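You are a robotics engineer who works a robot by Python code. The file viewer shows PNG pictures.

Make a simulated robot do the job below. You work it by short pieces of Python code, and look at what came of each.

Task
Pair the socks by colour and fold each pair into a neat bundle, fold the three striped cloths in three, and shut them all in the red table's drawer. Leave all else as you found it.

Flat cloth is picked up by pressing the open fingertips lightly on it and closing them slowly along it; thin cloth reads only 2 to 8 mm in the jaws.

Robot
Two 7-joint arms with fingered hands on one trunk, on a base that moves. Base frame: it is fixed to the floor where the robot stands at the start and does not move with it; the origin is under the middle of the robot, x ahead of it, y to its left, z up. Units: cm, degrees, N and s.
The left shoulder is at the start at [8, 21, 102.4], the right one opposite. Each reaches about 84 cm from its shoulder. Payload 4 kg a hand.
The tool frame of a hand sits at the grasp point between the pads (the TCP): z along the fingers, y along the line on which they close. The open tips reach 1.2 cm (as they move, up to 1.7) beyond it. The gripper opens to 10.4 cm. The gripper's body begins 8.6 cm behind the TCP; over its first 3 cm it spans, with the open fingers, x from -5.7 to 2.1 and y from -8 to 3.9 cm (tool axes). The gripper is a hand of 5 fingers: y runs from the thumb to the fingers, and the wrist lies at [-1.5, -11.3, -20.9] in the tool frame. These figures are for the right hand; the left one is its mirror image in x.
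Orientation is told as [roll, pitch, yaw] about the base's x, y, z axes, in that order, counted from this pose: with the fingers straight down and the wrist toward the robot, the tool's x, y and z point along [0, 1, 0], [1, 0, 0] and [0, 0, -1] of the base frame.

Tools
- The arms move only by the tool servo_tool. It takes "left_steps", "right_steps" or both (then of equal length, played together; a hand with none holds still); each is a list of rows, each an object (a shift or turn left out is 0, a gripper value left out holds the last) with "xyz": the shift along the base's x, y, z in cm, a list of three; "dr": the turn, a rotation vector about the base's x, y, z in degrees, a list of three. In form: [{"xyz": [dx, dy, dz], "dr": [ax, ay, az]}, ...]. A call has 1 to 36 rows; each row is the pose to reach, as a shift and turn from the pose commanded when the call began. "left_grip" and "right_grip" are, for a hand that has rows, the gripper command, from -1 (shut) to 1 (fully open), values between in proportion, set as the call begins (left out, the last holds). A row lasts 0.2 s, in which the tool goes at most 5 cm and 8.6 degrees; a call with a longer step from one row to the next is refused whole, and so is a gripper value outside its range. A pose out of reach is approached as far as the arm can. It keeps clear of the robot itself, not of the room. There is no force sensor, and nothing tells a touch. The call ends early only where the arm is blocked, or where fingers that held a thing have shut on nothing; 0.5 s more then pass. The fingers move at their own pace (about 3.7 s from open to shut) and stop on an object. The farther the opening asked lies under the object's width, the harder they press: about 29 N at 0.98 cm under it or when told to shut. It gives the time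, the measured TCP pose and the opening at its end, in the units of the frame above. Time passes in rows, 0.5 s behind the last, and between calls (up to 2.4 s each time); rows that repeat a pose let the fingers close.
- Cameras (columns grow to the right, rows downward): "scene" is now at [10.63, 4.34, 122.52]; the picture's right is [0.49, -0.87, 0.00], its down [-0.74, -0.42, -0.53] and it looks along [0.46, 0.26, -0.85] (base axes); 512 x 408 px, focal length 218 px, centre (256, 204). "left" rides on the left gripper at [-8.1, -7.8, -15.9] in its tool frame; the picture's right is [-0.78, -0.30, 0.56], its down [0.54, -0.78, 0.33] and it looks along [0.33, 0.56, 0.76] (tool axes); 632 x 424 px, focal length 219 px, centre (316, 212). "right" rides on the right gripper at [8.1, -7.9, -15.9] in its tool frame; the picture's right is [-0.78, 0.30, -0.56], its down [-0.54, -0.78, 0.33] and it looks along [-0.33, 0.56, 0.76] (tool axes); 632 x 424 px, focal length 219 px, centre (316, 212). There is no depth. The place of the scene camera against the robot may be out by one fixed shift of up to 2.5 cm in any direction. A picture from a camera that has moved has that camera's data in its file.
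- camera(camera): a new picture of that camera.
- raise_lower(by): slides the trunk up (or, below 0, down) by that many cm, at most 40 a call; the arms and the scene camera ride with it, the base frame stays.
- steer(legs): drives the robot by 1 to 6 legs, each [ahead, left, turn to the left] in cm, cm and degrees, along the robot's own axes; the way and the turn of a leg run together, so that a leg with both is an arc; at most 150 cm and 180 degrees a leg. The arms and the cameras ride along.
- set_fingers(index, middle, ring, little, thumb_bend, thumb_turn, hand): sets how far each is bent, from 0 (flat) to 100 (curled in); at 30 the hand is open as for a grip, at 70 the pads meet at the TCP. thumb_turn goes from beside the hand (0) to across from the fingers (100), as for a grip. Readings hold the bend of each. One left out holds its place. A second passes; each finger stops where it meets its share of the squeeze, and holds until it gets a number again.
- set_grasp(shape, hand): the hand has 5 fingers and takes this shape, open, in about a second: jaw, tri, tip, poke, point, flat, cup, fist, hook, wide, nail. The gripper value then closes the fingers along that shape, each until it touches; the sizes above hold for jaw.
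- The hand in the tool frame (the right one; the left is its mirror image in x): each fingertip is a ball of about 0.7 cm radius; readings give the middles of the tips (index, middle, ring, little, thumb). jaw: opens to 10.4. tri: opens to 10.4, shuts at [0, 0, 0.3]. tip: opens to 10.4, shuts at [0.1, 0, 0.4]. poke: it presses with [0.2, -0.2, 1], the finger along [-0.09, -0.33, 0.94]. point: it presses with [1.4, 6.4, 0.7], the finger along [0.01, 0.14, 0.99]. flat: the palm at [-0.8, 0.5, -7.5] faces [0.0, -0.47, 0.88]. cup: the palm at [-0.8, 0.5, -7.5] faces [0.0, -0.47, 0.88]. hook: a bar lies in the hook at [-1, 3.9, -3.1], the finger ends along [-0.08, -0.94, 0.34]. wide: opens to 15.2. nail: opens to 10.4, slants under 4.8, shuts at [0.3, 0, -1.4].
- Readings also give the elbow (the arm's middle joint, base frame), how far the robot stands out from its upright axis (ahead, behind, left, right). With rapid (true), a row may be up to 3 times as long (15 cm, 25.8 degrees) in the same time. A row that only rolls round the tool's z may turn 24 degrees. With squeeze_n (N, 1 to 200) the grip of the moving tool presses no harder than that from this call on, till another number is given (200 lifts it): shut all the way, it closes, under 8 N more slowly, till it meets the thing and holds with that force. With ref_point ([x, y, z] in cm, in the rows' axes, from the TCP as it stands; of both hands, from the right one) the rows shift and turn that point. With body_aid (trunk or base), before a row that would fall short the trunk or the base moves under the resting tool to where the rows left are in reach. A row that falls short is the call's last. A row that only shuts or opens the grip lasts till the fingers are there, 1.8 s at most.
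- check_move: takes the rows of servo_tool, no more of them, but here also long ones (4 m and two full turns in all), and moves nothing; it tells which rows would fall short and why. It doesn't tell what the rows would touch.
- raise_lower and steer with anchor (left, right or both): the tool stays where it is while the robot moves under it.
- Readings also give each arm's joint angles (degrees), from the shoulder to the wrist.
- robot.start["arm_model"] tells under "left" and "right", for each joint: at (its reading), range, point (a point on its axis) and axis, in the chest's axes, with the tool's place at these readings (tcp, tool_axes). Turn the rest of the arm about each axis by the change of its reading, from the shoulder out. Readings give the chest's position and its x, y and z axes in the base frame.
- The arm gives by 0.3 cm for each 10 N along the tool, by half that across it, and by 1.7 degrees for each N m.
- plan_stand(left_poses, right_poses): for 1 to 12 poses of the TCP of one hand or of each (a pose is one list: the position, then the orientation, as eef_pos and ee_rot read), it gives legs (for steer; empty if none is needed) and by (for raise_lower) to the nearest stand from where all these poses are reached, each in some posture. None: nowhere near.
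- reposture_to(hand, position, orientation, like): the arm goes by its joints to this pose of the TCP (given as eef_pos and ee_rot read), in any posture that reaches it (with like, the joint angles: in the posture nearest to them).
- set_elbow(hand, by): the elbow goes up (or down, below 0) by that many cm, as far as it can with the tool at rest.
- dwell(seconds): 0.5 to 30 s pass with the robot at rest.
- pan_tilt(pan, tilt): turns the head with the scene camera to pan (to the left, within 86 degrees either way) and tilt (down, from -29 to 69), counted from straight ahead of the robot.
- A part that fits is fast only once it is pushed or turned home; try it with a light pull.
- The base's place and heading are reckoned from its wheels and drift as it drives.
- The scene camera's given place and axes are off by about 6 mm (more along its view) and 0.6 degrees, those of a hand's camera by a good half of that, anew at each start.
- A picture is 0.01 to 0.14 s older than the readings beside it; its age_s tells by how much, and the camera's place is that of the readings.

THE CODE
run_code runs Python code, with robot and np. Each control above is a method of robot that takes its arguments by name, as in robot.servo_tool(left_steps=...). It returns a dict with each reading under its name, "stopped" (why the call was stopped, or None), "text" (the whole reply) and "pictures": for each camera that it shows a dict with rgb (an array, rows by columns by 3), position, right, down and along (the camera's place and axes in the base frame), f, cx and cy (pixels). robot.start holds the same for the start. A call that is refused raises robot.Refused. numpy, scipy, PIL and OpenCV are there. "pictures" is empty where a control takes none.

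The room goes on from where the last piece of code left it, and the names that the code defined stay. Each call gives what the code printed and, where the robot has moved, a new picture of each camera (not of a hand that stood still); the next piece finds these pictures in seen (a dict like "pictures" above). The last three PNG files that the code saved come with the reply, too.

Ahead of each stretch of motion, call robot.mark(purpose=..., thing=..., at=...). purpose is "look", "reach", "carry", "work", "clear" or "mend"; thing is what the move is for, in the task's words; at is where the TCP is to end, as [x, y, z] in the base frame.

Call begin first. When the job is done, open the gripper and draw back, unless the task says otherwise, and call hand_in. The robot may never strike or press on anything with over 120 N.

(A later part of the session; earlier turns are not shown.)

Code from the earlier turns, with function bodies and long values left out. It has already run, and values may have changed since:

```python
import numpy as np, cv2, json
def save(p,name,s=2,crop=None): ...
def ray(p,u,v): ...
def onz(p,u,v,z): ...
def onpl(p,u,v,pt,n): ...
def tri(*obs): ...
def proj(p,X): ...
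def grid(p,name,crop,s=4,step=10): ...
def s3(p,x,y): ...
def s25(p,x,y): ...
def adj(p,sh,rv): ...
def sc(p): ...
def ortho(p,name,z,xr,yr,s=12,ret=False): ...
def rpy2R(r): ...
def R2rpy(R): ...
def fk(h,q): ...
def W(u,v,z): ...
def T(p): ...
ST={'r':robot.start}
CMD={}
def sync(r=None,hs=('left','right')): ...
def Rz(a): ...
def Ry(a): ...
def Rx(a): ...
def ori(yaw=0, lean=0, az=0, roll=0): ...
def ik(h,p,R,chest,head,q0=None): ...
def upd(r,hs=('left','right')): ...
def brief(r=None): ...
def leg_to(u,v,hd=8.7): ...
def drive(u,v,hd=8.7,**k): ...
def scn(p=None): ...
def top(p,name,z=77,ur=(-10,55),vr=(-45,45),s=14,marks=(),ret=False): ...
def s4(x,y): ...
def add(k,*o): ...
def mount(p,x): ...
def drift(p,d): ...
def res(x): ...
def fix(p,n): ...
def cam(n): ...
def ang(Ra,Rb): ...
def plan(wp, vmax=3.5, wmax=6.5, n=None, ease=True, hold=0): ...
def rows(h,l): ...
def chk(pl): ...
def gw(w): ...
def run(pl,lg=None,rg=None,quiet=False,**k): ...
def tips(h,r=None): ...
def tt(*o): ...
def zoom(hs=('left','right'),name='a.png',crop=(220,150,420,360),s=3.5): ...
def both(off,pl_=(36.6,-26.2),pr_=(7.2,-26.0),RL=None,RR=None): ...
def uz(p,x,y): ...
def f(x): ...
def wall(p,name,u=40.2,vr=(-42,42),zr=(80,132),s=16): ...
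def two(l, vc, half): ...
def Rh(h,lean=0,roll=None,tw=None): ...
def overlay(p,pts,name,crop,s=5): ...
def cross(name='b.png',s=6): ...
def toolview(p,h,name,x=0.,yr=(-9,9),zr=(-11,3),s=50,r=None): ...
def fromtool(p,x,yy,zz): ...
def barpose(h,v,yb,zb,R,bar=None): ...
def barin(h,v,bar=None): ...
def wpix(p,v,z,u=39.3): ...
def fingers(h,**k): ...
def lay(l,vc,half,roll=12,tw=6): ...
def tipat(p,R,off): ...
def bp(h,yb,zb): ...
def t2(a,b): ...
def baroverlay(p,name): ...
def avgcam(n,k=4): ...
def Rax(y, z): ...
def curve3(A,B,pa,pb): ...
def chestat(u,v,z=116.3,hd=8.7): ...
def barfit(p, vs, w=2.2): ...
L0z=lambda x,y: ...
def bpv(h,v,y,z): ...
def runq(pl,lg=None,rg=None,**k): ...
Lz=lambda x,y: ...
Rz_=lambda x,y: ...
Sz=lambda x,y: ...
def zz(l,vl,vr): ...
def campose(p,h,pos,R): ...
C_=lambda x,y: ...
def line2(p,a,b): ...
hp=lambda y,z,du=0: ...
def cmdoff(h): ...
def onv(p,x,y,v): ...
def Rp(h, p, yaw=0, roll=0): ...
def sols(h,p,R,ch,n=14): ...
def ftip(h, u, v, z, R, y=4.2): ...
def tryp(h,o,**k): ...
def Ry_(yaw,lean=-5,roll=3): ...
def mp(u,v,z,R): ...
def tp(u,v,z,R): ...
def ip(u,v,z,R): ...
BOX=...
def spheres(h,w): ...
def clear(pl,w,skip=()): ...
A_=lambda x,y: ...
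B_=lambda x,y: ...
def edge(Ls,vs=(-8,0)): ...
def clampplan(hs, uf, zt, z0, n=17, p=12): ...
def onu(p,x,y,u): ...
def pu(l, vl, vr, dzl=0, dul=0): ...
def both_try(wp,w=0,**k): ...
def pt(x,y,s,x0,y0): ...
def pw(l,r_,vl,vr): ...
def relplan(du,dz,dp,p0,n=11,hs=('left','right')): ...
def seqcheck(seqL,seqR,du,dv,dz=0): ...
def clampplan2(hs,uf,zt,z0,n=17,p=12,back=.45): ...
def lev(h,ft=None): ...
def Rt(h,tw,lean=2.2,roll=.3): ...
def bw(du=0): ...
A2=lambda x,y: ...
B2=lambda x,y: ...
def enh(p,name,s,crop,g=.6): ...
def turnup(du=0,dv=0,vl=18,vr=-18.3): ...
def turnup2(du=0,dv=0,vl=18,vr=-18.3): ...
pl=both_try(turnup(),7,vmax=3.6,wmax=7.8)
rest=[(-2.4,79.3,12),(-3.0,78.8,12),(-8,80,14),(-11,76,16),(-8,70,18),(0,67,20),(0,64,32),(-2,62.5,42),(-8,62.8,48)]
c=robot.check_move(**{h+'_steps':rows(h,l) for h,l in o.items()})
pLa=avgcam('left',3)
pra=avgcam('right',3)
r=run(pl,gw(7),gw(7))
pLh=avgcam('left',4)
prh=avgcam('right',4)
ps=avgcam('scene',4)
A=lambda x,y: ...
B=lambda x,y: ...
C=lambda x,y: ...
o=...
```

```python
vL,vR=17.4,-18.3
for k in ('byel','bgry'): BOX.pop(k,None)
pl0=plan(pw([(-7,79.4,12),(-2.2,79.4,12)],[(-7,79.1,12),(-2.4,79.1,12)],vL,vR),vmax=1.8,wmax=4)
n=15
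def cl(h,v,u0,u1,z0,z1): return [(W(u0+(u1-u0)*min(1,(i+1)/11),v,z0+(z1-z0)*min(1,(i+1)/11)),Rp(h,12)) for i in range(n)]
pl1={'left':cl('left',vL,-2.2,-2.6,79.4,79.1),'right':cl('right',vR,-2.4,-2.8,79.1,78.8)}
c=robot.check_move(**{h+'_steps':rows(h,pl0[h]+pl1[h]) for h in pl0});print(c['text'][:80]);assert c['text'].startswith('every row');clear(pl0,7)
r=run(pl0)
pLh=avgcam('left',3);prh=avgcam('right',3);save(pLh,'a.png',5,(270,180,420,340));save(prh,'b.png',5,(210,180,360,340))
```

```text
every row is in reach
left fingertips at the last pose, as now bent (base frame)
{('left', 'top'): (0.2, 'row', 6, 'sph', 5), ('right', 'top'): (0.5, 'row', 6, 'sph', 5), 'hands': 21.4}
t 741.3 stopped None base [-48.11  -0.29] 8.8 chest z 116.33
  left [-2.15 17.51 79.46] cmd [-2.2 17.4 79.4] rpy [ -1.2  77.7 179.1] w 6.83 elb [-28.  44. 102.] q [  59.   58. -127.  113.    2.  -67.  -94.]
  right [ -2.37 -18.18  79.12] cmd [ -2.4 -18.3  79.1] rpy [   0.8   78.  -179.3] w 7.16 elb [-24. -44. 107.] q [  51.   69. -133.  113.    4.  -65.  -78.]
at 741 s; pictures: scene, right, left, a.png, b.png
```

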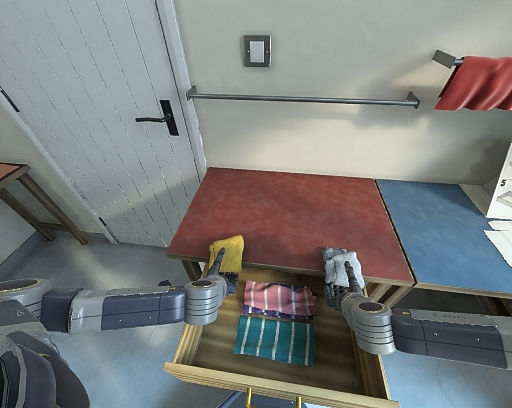

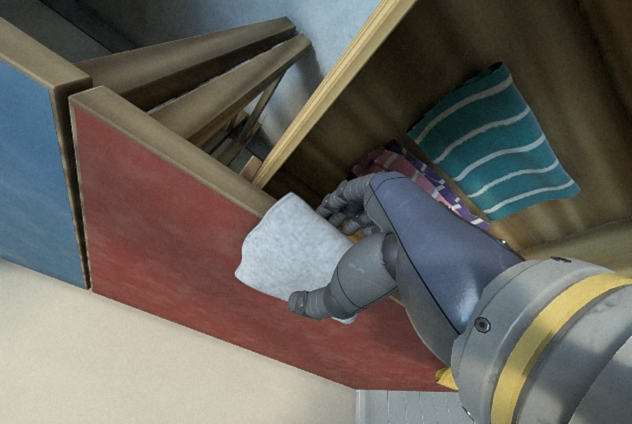

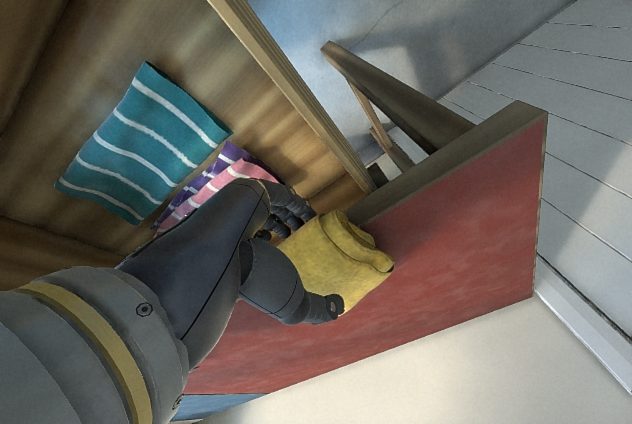

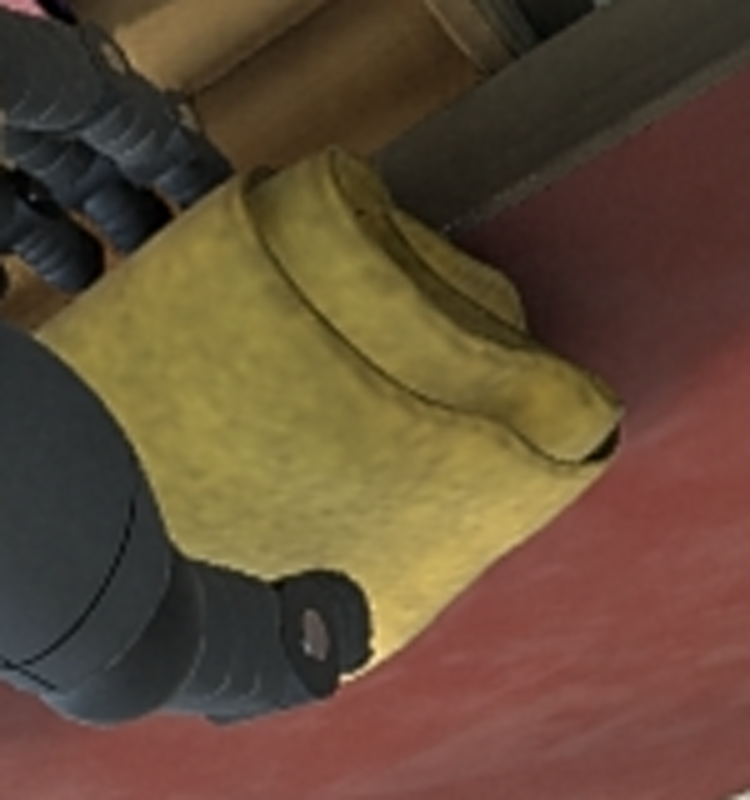

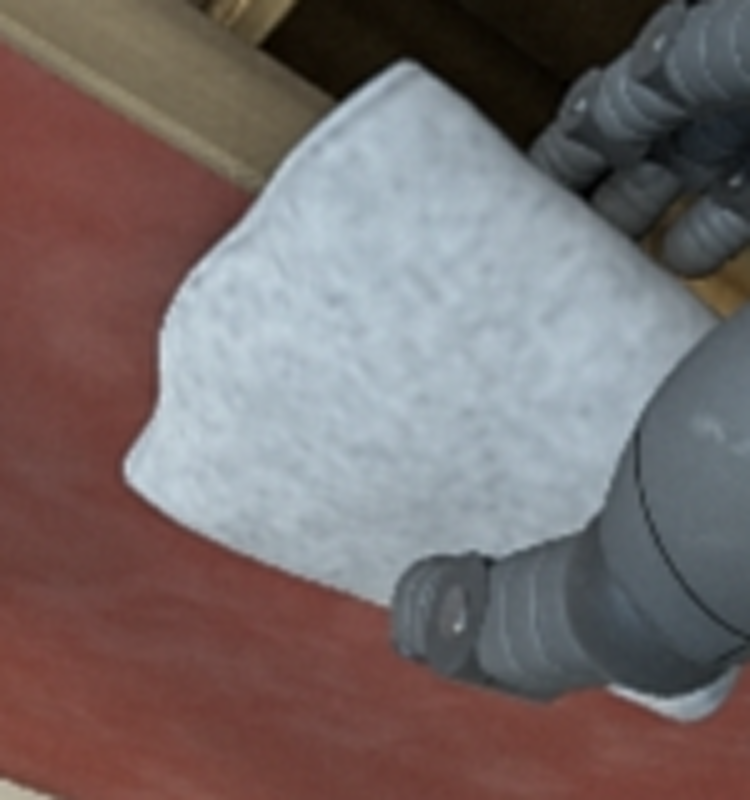

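```python
r=runq(pl1,-1,-1,squeeze_n=200)
print(tips('left').round(1),tips('right').round(1))
pLh=avgcam('left',4);prh=avgcam('right',4);ps=avgcam('scene',4);save(pLh,'a.png',6,(270,200,420,340));save(prh,'b.png',6,(220,200,370,340));save(ps,'c.png',5,(180,225,390,320))
```

```text
t 747.2 stopped None base [-48.11  -0.29] 8.8 chest z 116.33
  left [-2.5  17.49 79.13] cmd [-2.6 17.4 79.1] rpy [ -1.2  77.6 179.1] w 0.0 elb [-28.  44. 101.] q [  60.   58. -128.  113.    1.  -67.  -93.]
  right [ -2.72 -18.19  78.83] cmd [ -2.8 -18.3  78.8] rpy [   0.8   78.  -179.3] w 0.0 elb [-24. -44. 106.] q [  51.   68. -134.  113.    2.  -65.  -78.]
[[-2.2 18.1 78.7]
 [-2.1 16.4 78.7]
 [-2.5 14.7 79. ]
 [-4.4 13.3 75.7]
 [-1.7 17.5 80.9]] [[ -2.3 -18.8  78.4]
 [ -2.3 -17.1  78.4]
 [ -2.6 -15.3  78.7]
 [ -4.  -13.9  78.9]
 [ -1.9 -18.5  80.5]]
at 748 s; pictures: scene, right, left, a.png, b.png, c.png
```

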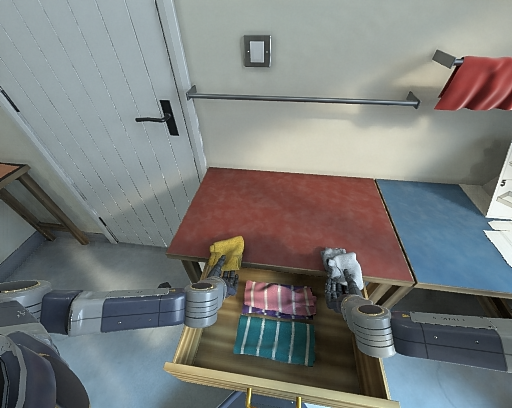

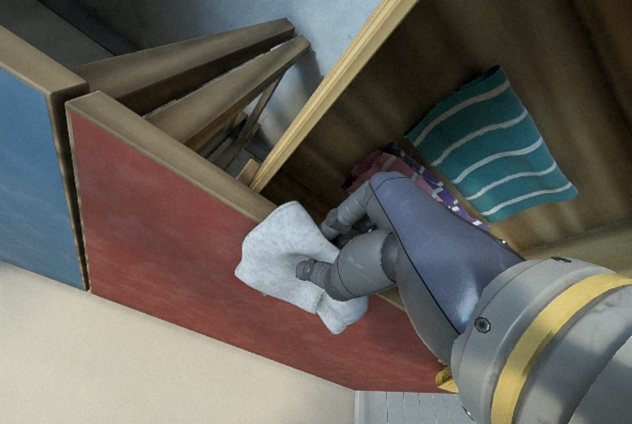

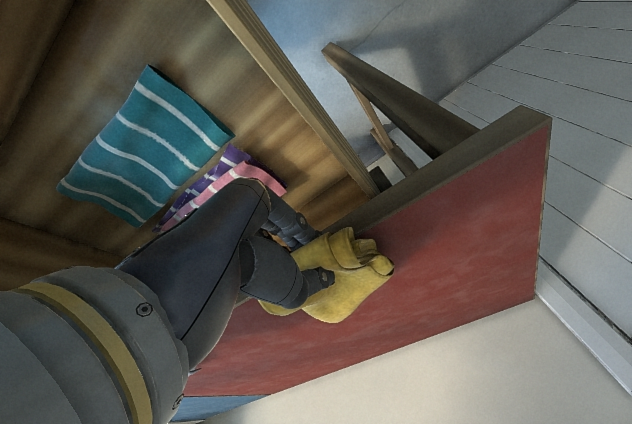

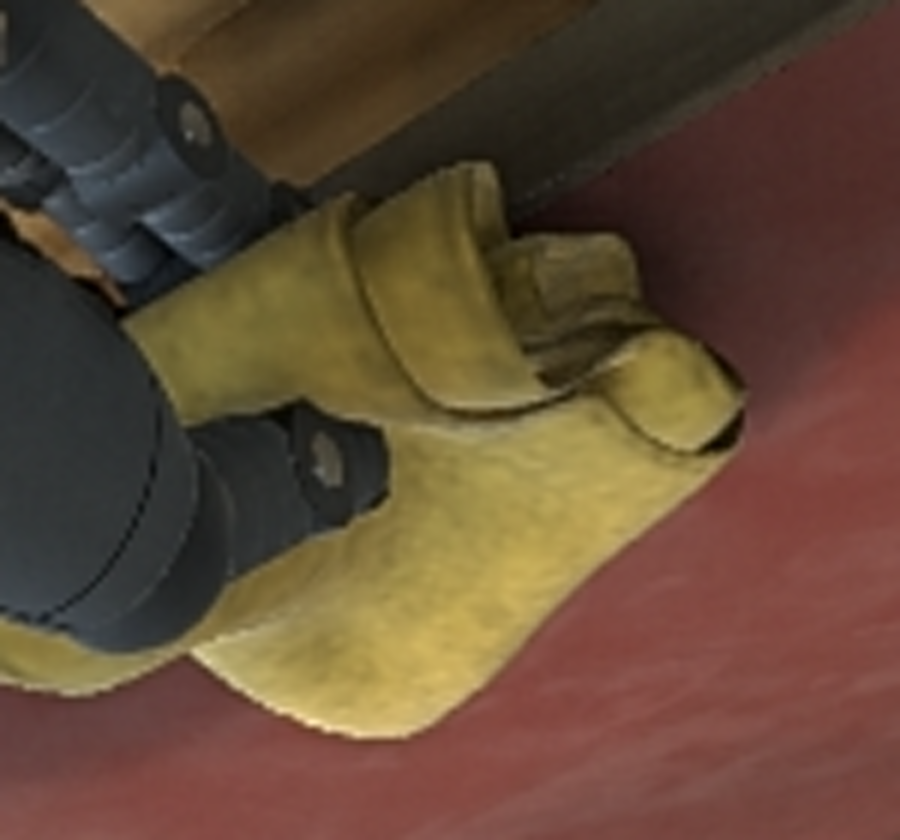

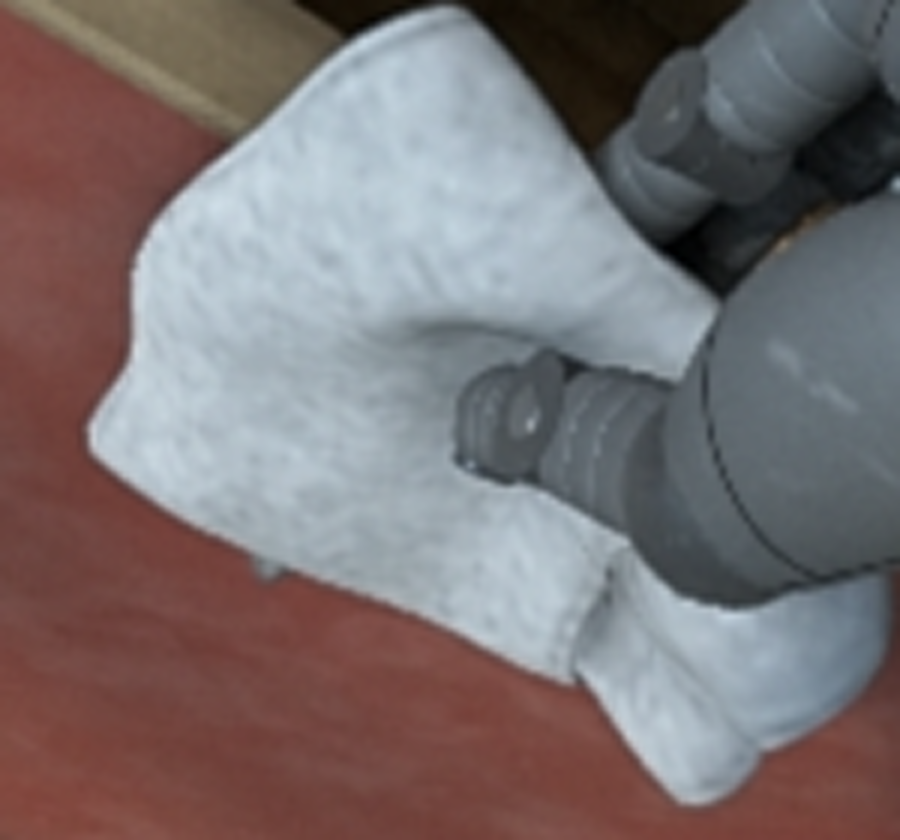

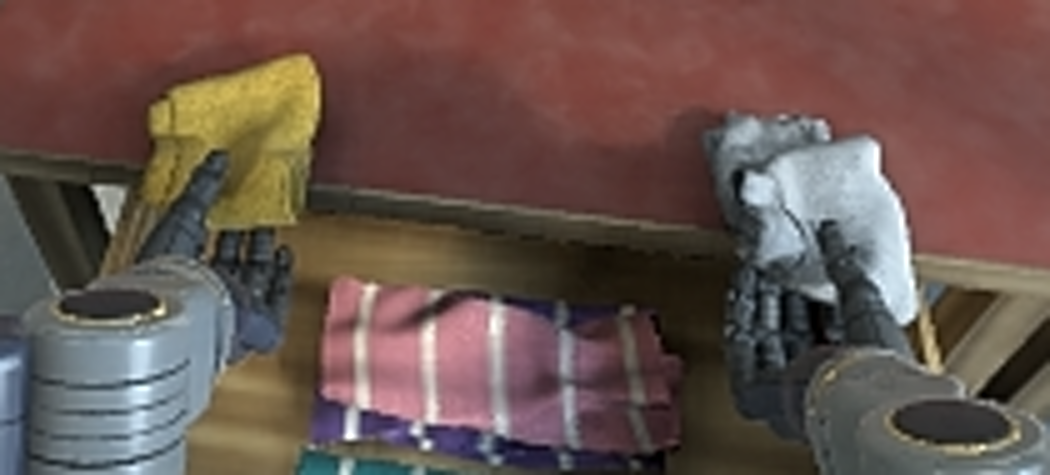

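```python
sync(r)
vl_,vr_=17.2,-18.2
w=[(-7,80.6,13),(-11.3,79.5,16),(-11,75.5,18),(-7.5,71,18)]
pl=both_try(pw([(u,z+.2,p) for u,z,p in w],w,vl_,vr_),1,vmax=1.9,wmax=4)
c=robot.check_move(**{h+'_steps':rows(h,pl[h]) for h in pl})
if c['text'].startswith('every row'):
    robot.mark(purpose="carry",thing="sock bundles",at=list(W(-2,vr_,62.5)))
    r=run(pl)
    pLh=avgcam('left',4);prh=avgcam('right',4);ps=avgcam('scene',4);enh(pLh,'a.png',5,(250,160,430,340),.7);enh(prh,'b.png',5,(200,160,380,340),.7);save(ps,'c.png',5,(180,250,390,345))
```

```text
12 ['every row is in reach']
{('left', 'top'): (0.5, 'row', 0, 'sph', 5), ('right', 'top'): (0.6, 'row', 0, 'sph', 5), 'hands': 21.2}
t 750.5 stopped None base [-48.11  -0.29] 8.8 chest z 116.34
  left [-7.52 17.16 71.19] cmd [-7.5 17.2 71.2] rpy [   1.3   72.4 -178.8] w 0.0 elb [-30.  43.  99.] q [  63.   52. -140.  107.   -6.  -62.  -87.]
  right [ -7.5  -18.21  70.99] cmd [ -7.5 -18.2  71. ] rpy [ -0.5  72.2 179.6] w 0.0 elb [-25. -43. 103.] q [  53.   60. -144.  106.   -4.  -62.  -74.]
at 758 s; pictures: scene, right, left, a.png, b.png, c.png
```

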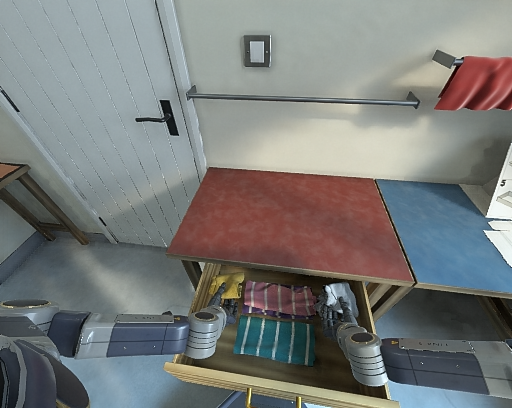

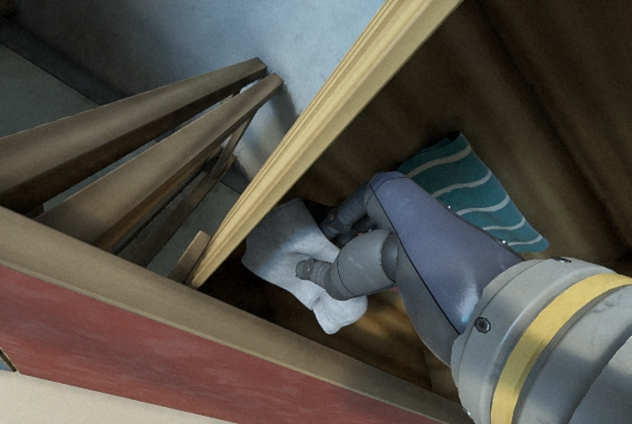

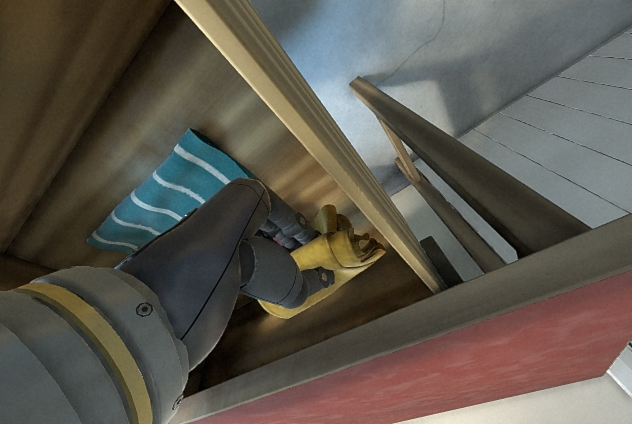

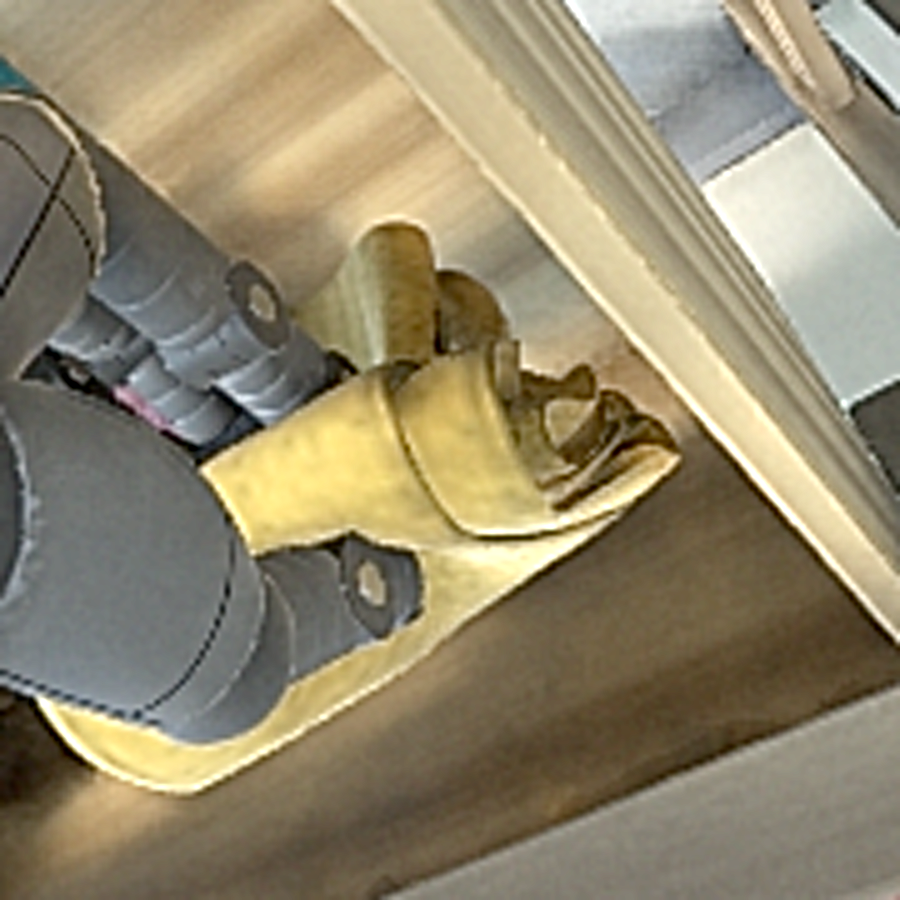

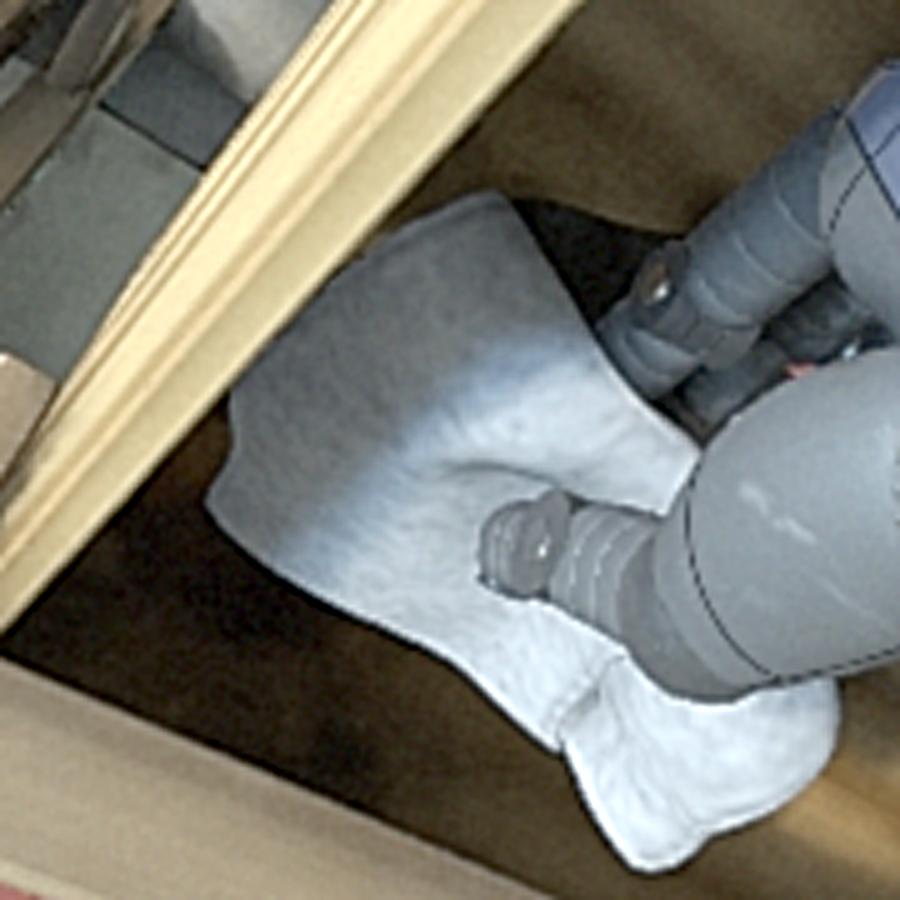

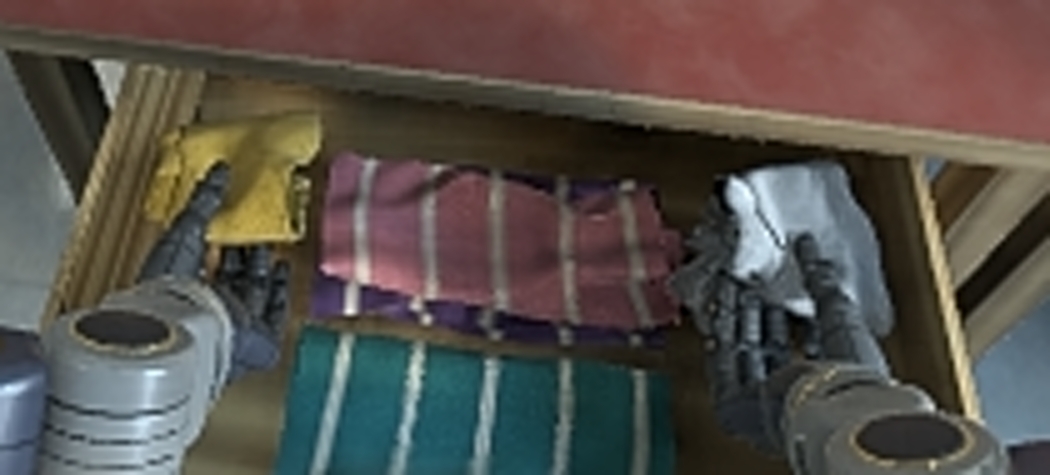

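```python
for v in (18.5,20,21): print(v,[onv(pLh,*pt(x,y,5,250,160),v).round(1) for x,y in [(395,222),(470,272),(682,455),(590,370)]])
print('yel far right',tt((pLh,*pt(195,795,5,250,160)),(ps,*pt(320,115,5,180,250))))
print('grey far right',tt((prh,*pt(207,500,5,200,160)),(ps,*pt(835,162,5,180,250))))
for v in (-18,-19.5,-21): print(v,[onv(prh,*pt(x,y,5,200,160),v).round(1) for x,y in [(530,200),(680,232)]])
for z in (62,64): print(z,[T(onz(ps,*pt(x,y,5,180,250),z)).round(1) for x,y in [(672,280),(705,335),(715,205)]])
w=[(-3,70.4,20),(-1.3,67.8,22),(-3.2,65.2,28),(-6.2,63.3,36),(-8.4,62.2,44)]
pl=both_try(pw([(u,z+.4,p) for u,z,p in w],w,vl_,vr_),1,vmax=1.5,wmax=4)
```

```text
18.5 [array([-5.2, 18.5, 63.4]), array([-1.4, 18.5, 62.1]), array([13.5, 18.5, 59.6]), array([ 6.1, 18.5, 60.5])]
20 [array([-8.4, 20. , 67.7]), array([-5.4, 20. , 66.6]), array([ 6.4, 20. , 64.7]), array([ 0.6, 20. , 65.3])]
21 [array([-10.5,  21. ,  70.6]), array([-8. , 21. , 69.7]), array([ 1.7, 21. , 68.1]), array([-3.1, 21. , 68.6])]
yel far right (array([-3.37, 11.01, 74.13]), [0.76, 0.76])
grey far right (array([  0.85, -22.29,  69.27]), [0.15, 0.15])
-18 [array([ -2. , -18. ,  57.2]), array([ -9.3, -18. ,  65.4])]
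-19.5 [array([ -5.1, -19.5,  61.6]), array([-11.2, -19.5,  68.5])]
-21 [array([ -8.3, -21. ,  66.1]), array([-13.1, -21. ,  71.5])]
62 [array([ -5.3, -12.5,  62. ]), array([ -8.6, -14.4,  62. ]), array([  0.3, -15.8,  62. ])]
64 [array([ -6.1, -12.1,  64. ]), array([ -9.3, -14. ,  64. ]), array([ -0.7, -15.3,  64. ])]
14 ['every row is in reach']
{('left', 'top'): (1.9, 'row', 4, 'sph', 22), ('left', 'wallL'): (2.0, 'row', 12, 'sph', 28), ('left', 'floor'): (2.2, 'row', 13, 'sph', 1), ('right', 'top'): (2.1, 'row', 4, 'sph', 22), ('right', 'wallR'): (1.7, 'row', 13, 'sph', 28), ('right', 'floor'): (1.8, 'row', 13, 'sph', 1), 'hands': 21.2}
at 762 s; pictures: scene
```

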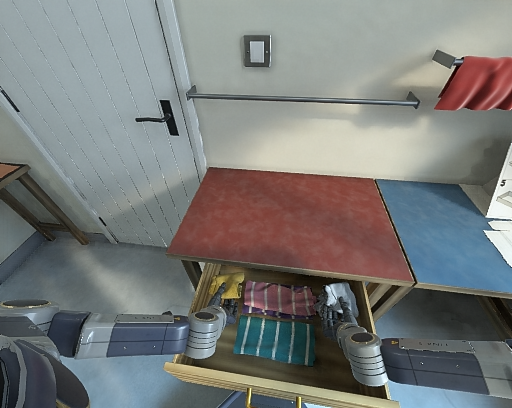

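```python
w=[(-3,70.3,18),(-1.1,68.3,18),(-4.3,66.3,21),(-7.8,64.3,28),(-10.6,62.4,41)]
pl=both_try(pw([(u,z+.4,p) for u,z,p in w],w,vl_,vr_),1,vmax=1.5,wmax=4)
c=robot.check_move(**{h+'_steps':rows(h,pl[h]) for h in pl})
if c['text'].startswith('every row'):
    r=run(pl)
    pLh=avgcam('left',4);prh=avgcam('right',4);ps=avgcam('scene',4);enh(pLh,'a.png',4,(200,170,440,400),.7);enh(prh,'b.png',4,(200,170,440,400),.7);save(ps,'c.png',5,(180,260,390,355))
```

```text
16 ['every row is in reach']
{('left', 'top'): (2.1, 'row', 4, 'sph', 22), ('left', 'wallL'): (1.9, 'row', 11, 'sph', 28), ('left', 'floor'): (2.2, 'row', 15, 'sph', 1), ('right', 'top'): (2.3, 'row', 4, 'sph', 22), ('right', 'wallR'): (1.5, 'row', 11, 'sph', 28), ('right', 'floor'): (1.8, 'row', 15, 'sph', 1), 'hands': 21.2}
t 769.7 stopped None base [-48.11  -0.29] 8.8 chest z 116.23
  left [-10.62  17.18  62.82] cmd [-10.6  17.2  62.8] rpy [   0.5   49.4 -179.8] w 0.0 elb [-26.  41.  99.] q [  53.   53. -135.   94.   27.  -56. -101.]
  right [-10.6  -18.15  62.41] cmd [-10.6 -18.2  62.4] rpy [ -0.2  48.9 180. ] w 0.0 elb [-23. -41. 102.] q [  45.   60. -139.   93.   31.  -50.  -92.]
at 777 s; pictures: scene, right, left, a.png, b.png, c.png
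```

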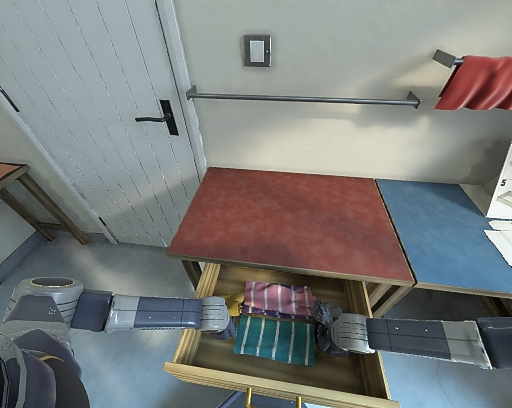

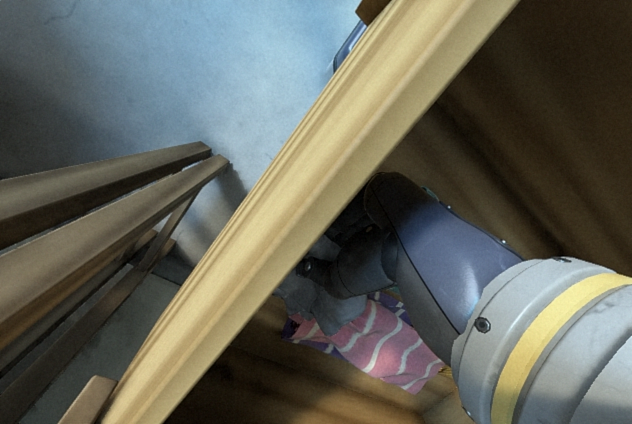

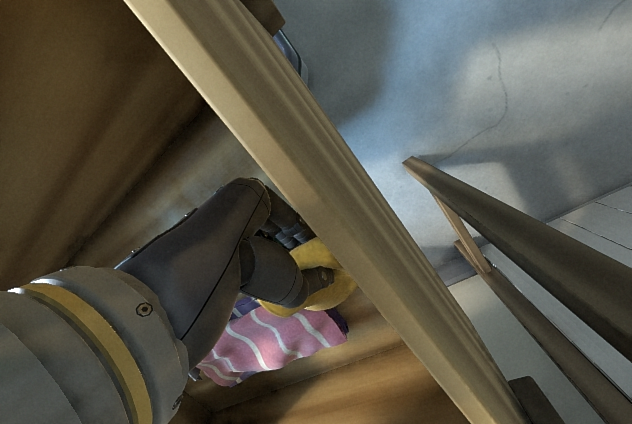

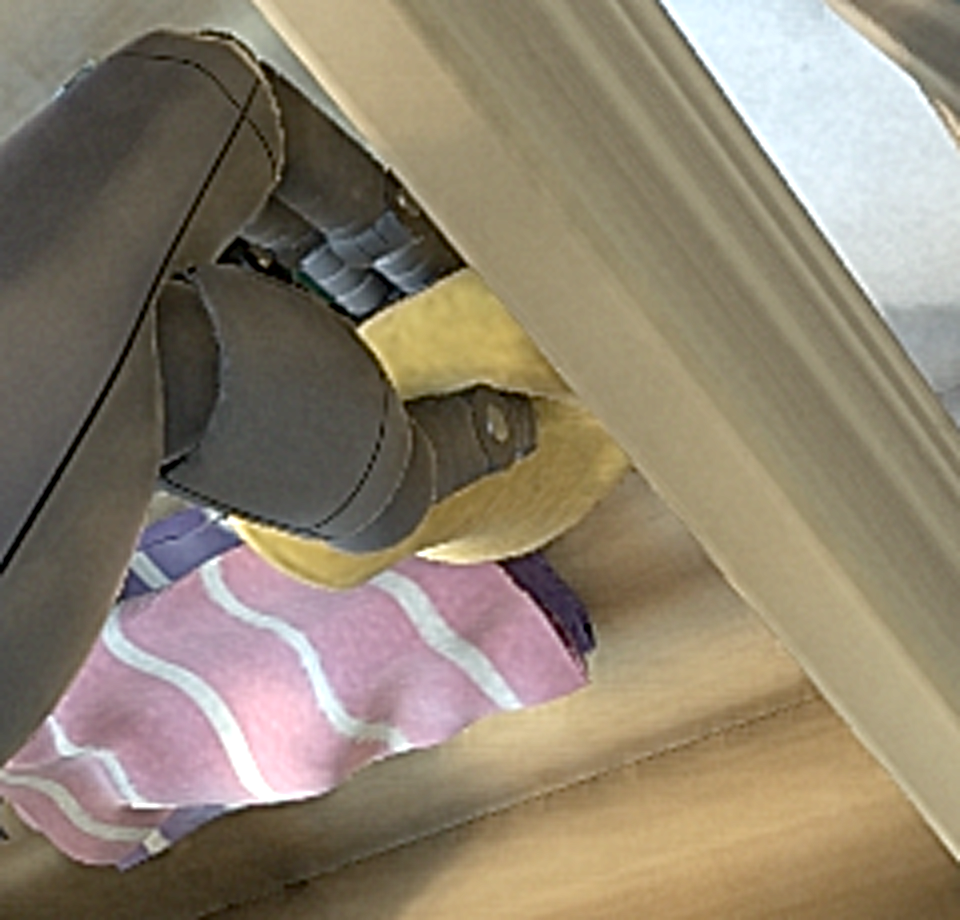

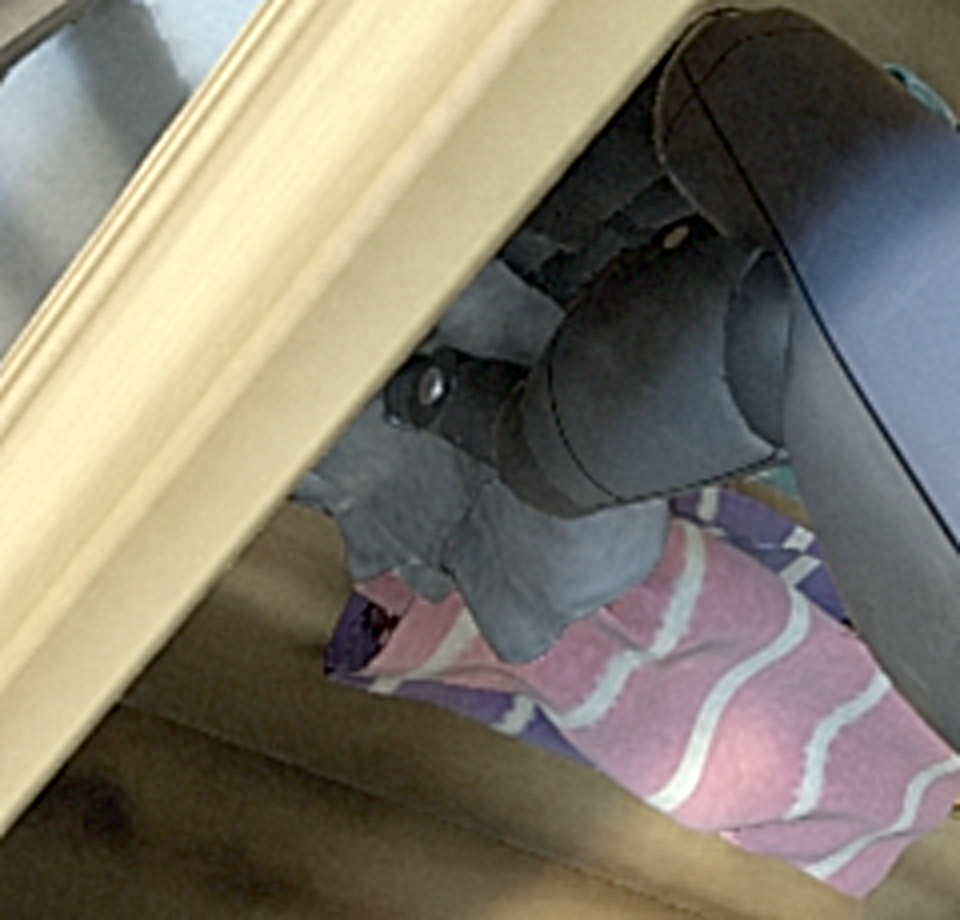

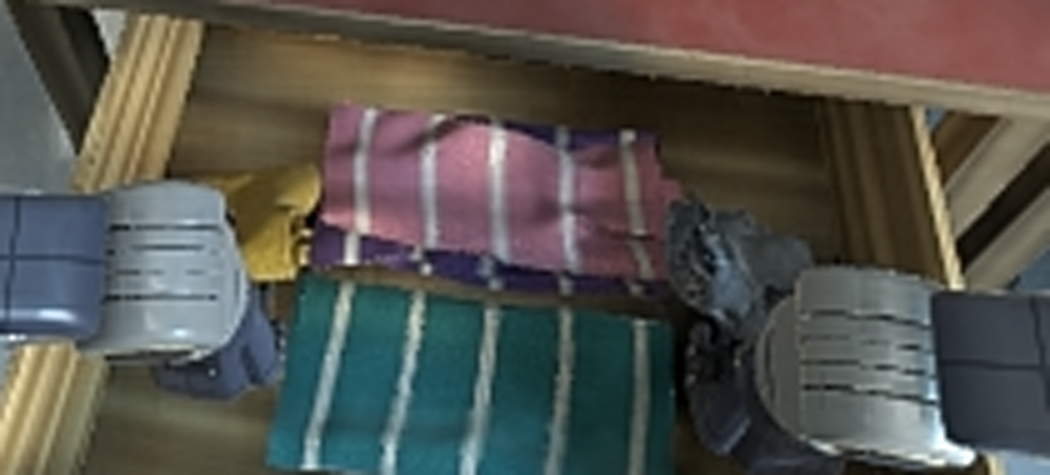

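```python
vr_=-18.7;vl_=17.4
pl=both_try(pw([(-15.3,62.2,58)],[(-15.3,61.8,58)],vl_,vr_),1,vmax=1.3,wmax=4)
sv=dict(CMD)
for h in pl: CMD[h]=pl[h][-1]
pl2=relplan(-4.3,.3,18,58);clear(pl2,4.4)
CMD.update(sv)
c=robot.check_move(**{h+'_steps':rows(h,pl[h]+pl2[h]) for h in pl});print(c['text'][:100])
if c['text'].startswith('every row'):
    r=run(pl)
    pLh=avgcam('left',4);prh=avgcam('right',4);ps=avgcam('scene',4);enh(pLh,'a.png',4,(200,190,440,424),.7);enh(prh,'b.png',4,(200,190,440,424),.6);save(ps,'c.png',5,(180,270,390,375))
```

```text
7 ['every row is in reach']
{('left', 'wallL'): (2.0, 'row', 0, 'sph', 28), ('left', 'floor'): (2.2, 'row', 0, 'sph', 1), ('right', 'wallR'): (1.6, 'row', 0, 'sph', 28), ('right', 'floor'): (1.8, 'row', 0, 'sph', 1), 'hands': 21.2}
{('left', 'wallL'): (2.6, 'row', 10, 'sph', 28), ('left', 'floor'): (1.3, 'row', 0, 'sph', 0), ('left', 'panel'): (1.0, 'row', 10, 'sph', 17), ('right', 'wallR'): (2.2, 'row', 10, 'sph', 28), ('right', 'floor'): (0.9, 'row', 0, 'sph', 0), ('right', 'panel'): (1.0, 'row', 10, 'sph', 17), 'hands': 21.9}
every row is in reach
left fingertips at the last pose, as now bent (base frame): [[22.8, 40.0, 61.9
t 783.3 stopped None base [-48.11  -0.29] 8.8 chest z 116.32
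  left [-15.37  17.41  62.22] cmd [-15.3  17.4  62.2] rpy [   0.4   32.3 -179.7] w 0.0 elb [-25.  41. 100.] q [  49.   56. -132.   93.   51.  -60. -112.]
  right [-15.4  -18.69  61.8 ] cmd [-15.3 -18.7  61.8] rpy [ -0.3  31.8 179.9] w 0.0 elb [-22. -41. 103.] q [  44.   62. -137.   92.   57.  -53. -110.]
at 791 s; pictures: scene, right, left, a.png, b.png, c.png
```

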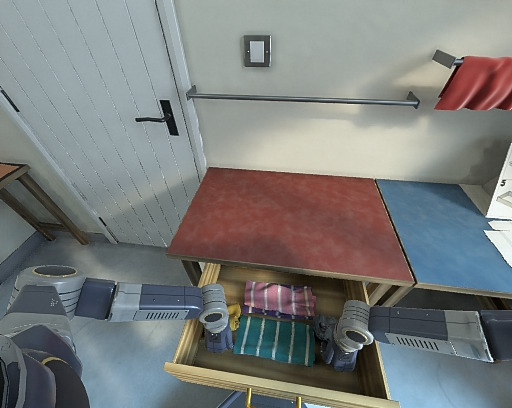

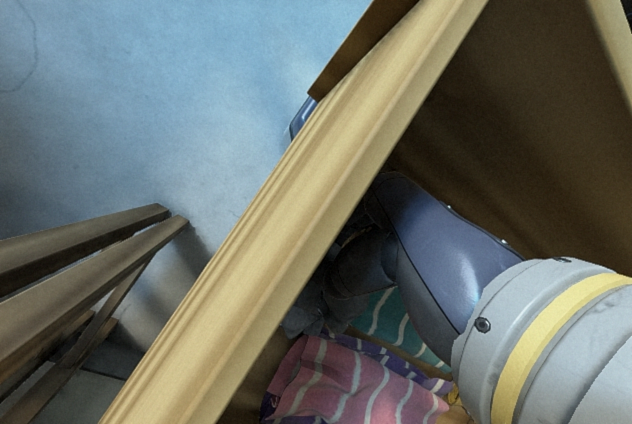

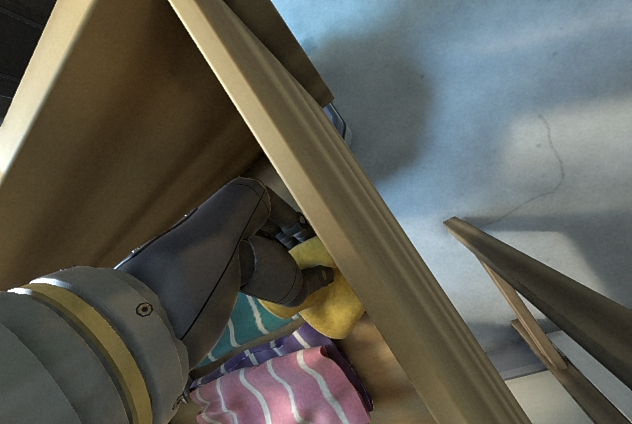

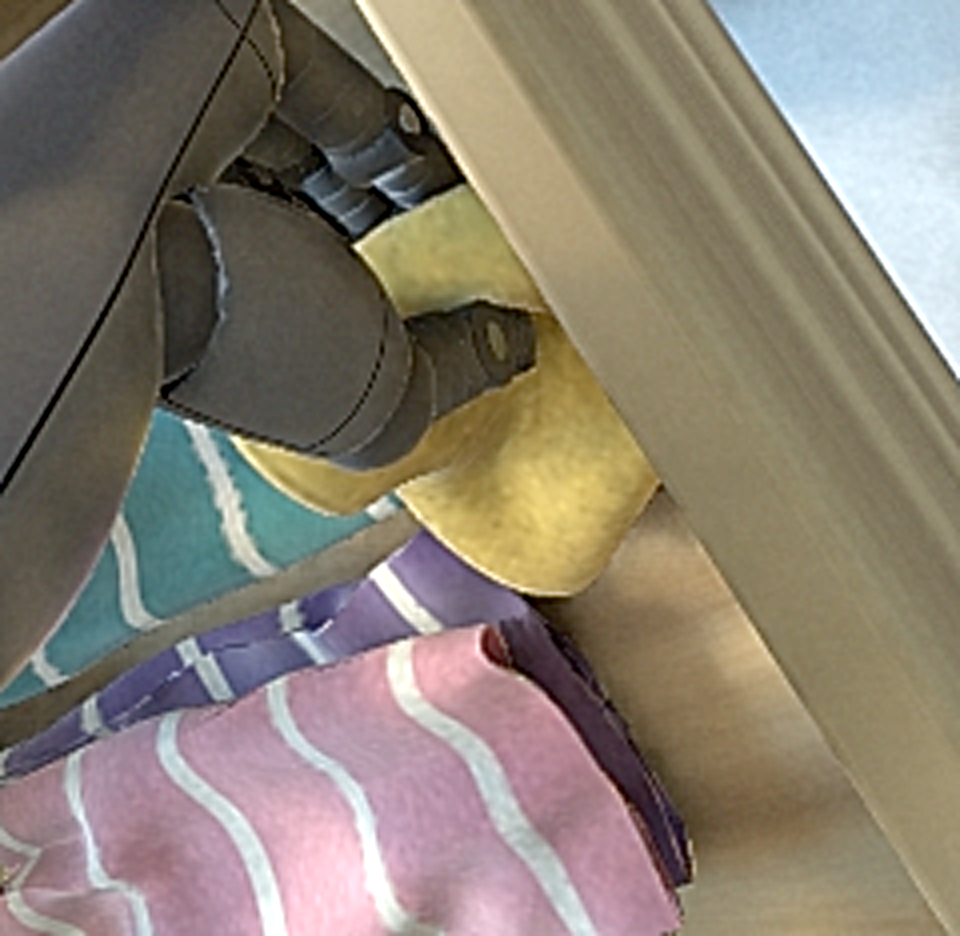

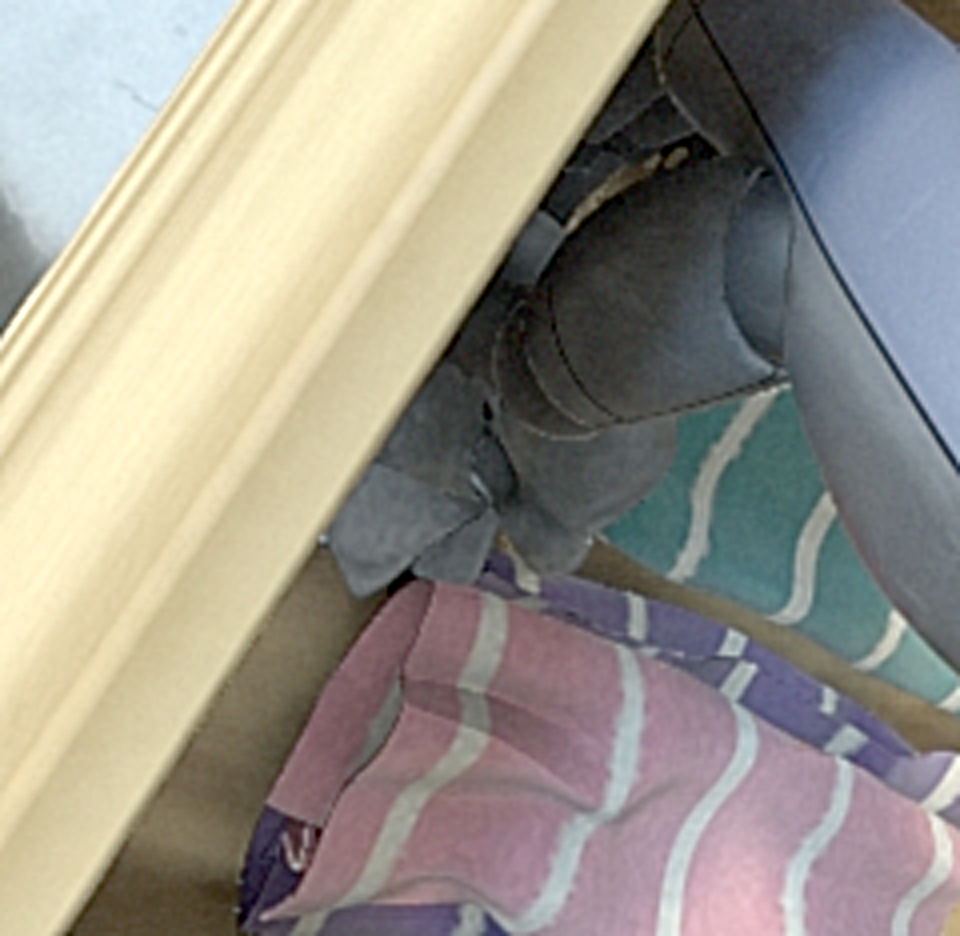

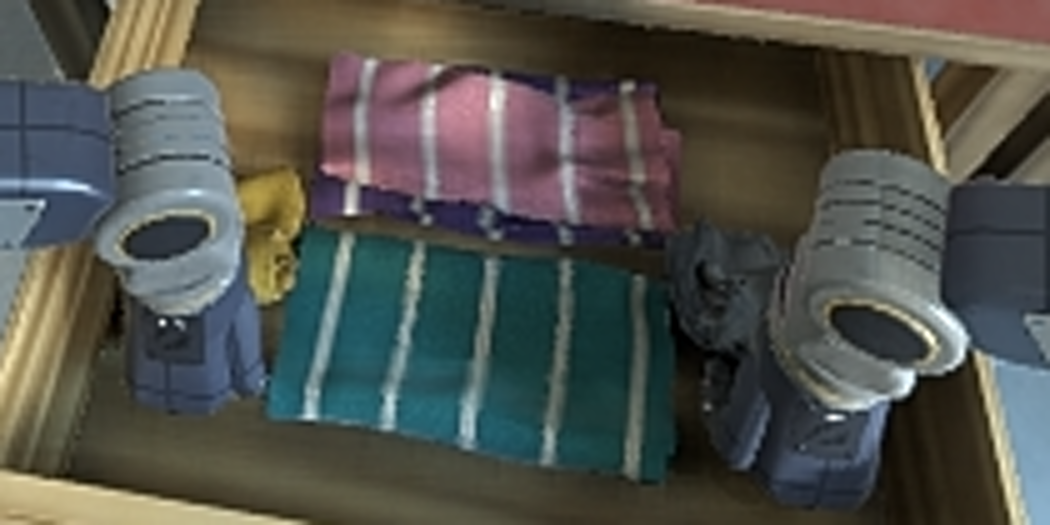

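```python
print(ST['r']['t'],[T(CMD[h][0]).round(1) for h in CMD],[T(pl2[h][-1][0]).round(1) for h in pl2])
d={h:cmdoff(h)[:3].mean(0) for h in ('left','right')};print(d);assert max(np.abs(x).max() for x in d.values())<.35
robot.mark(purpose="clear",thing="sock bundles",at=list(pl2['right'][-1][0]))
r=run(pl2,gw(4.6),gw(4.6))
pLh=avgcam('left',4);prh=avgcam('right',4);ps=avgcam('scene',4);enh(pLh,'a.png',4,(200,190,440,424),.7);enh(prh,'b.png',4,(200,190,440,424),.6);save(ps,'c.png',5,(180,270,390,385))
```

```text
783.3 [array([-15.3,  17.4,  62.2]), array([-15.3, -18.7,  61.8])] [array([-19.6,  17.4,  62.5]), array([-19.6, -18.7,  62.1])]
{'left': array([-0.01, -0.05, -0.01]), 'right': array([ 0.02, -0.07,  0.05])}
t 798.2 stopped None base [-48.11  -0.29] 8.8 chest z 116.32
  left [-19.66  17.4   62.48] cmd [-19.6  17.4  62.5] rpy [   0.3   14.5 -179.8] w 4.65 elb [-24.  40. 100.] q [  46.   55. -127.   87.   72.  -70. -125.]
  right [-19.59 -18.67  62.11] cmd [-19.6 -18.7  62.1] rpy [ -0.2  14.2 179.9] w 4.59 elb [-21. -40. 103.] q [  42.   61. -133.   86.   79.  -62. -125.]
at 799 s; pictures: scene, right, left, a.png, b.png, c.png
```

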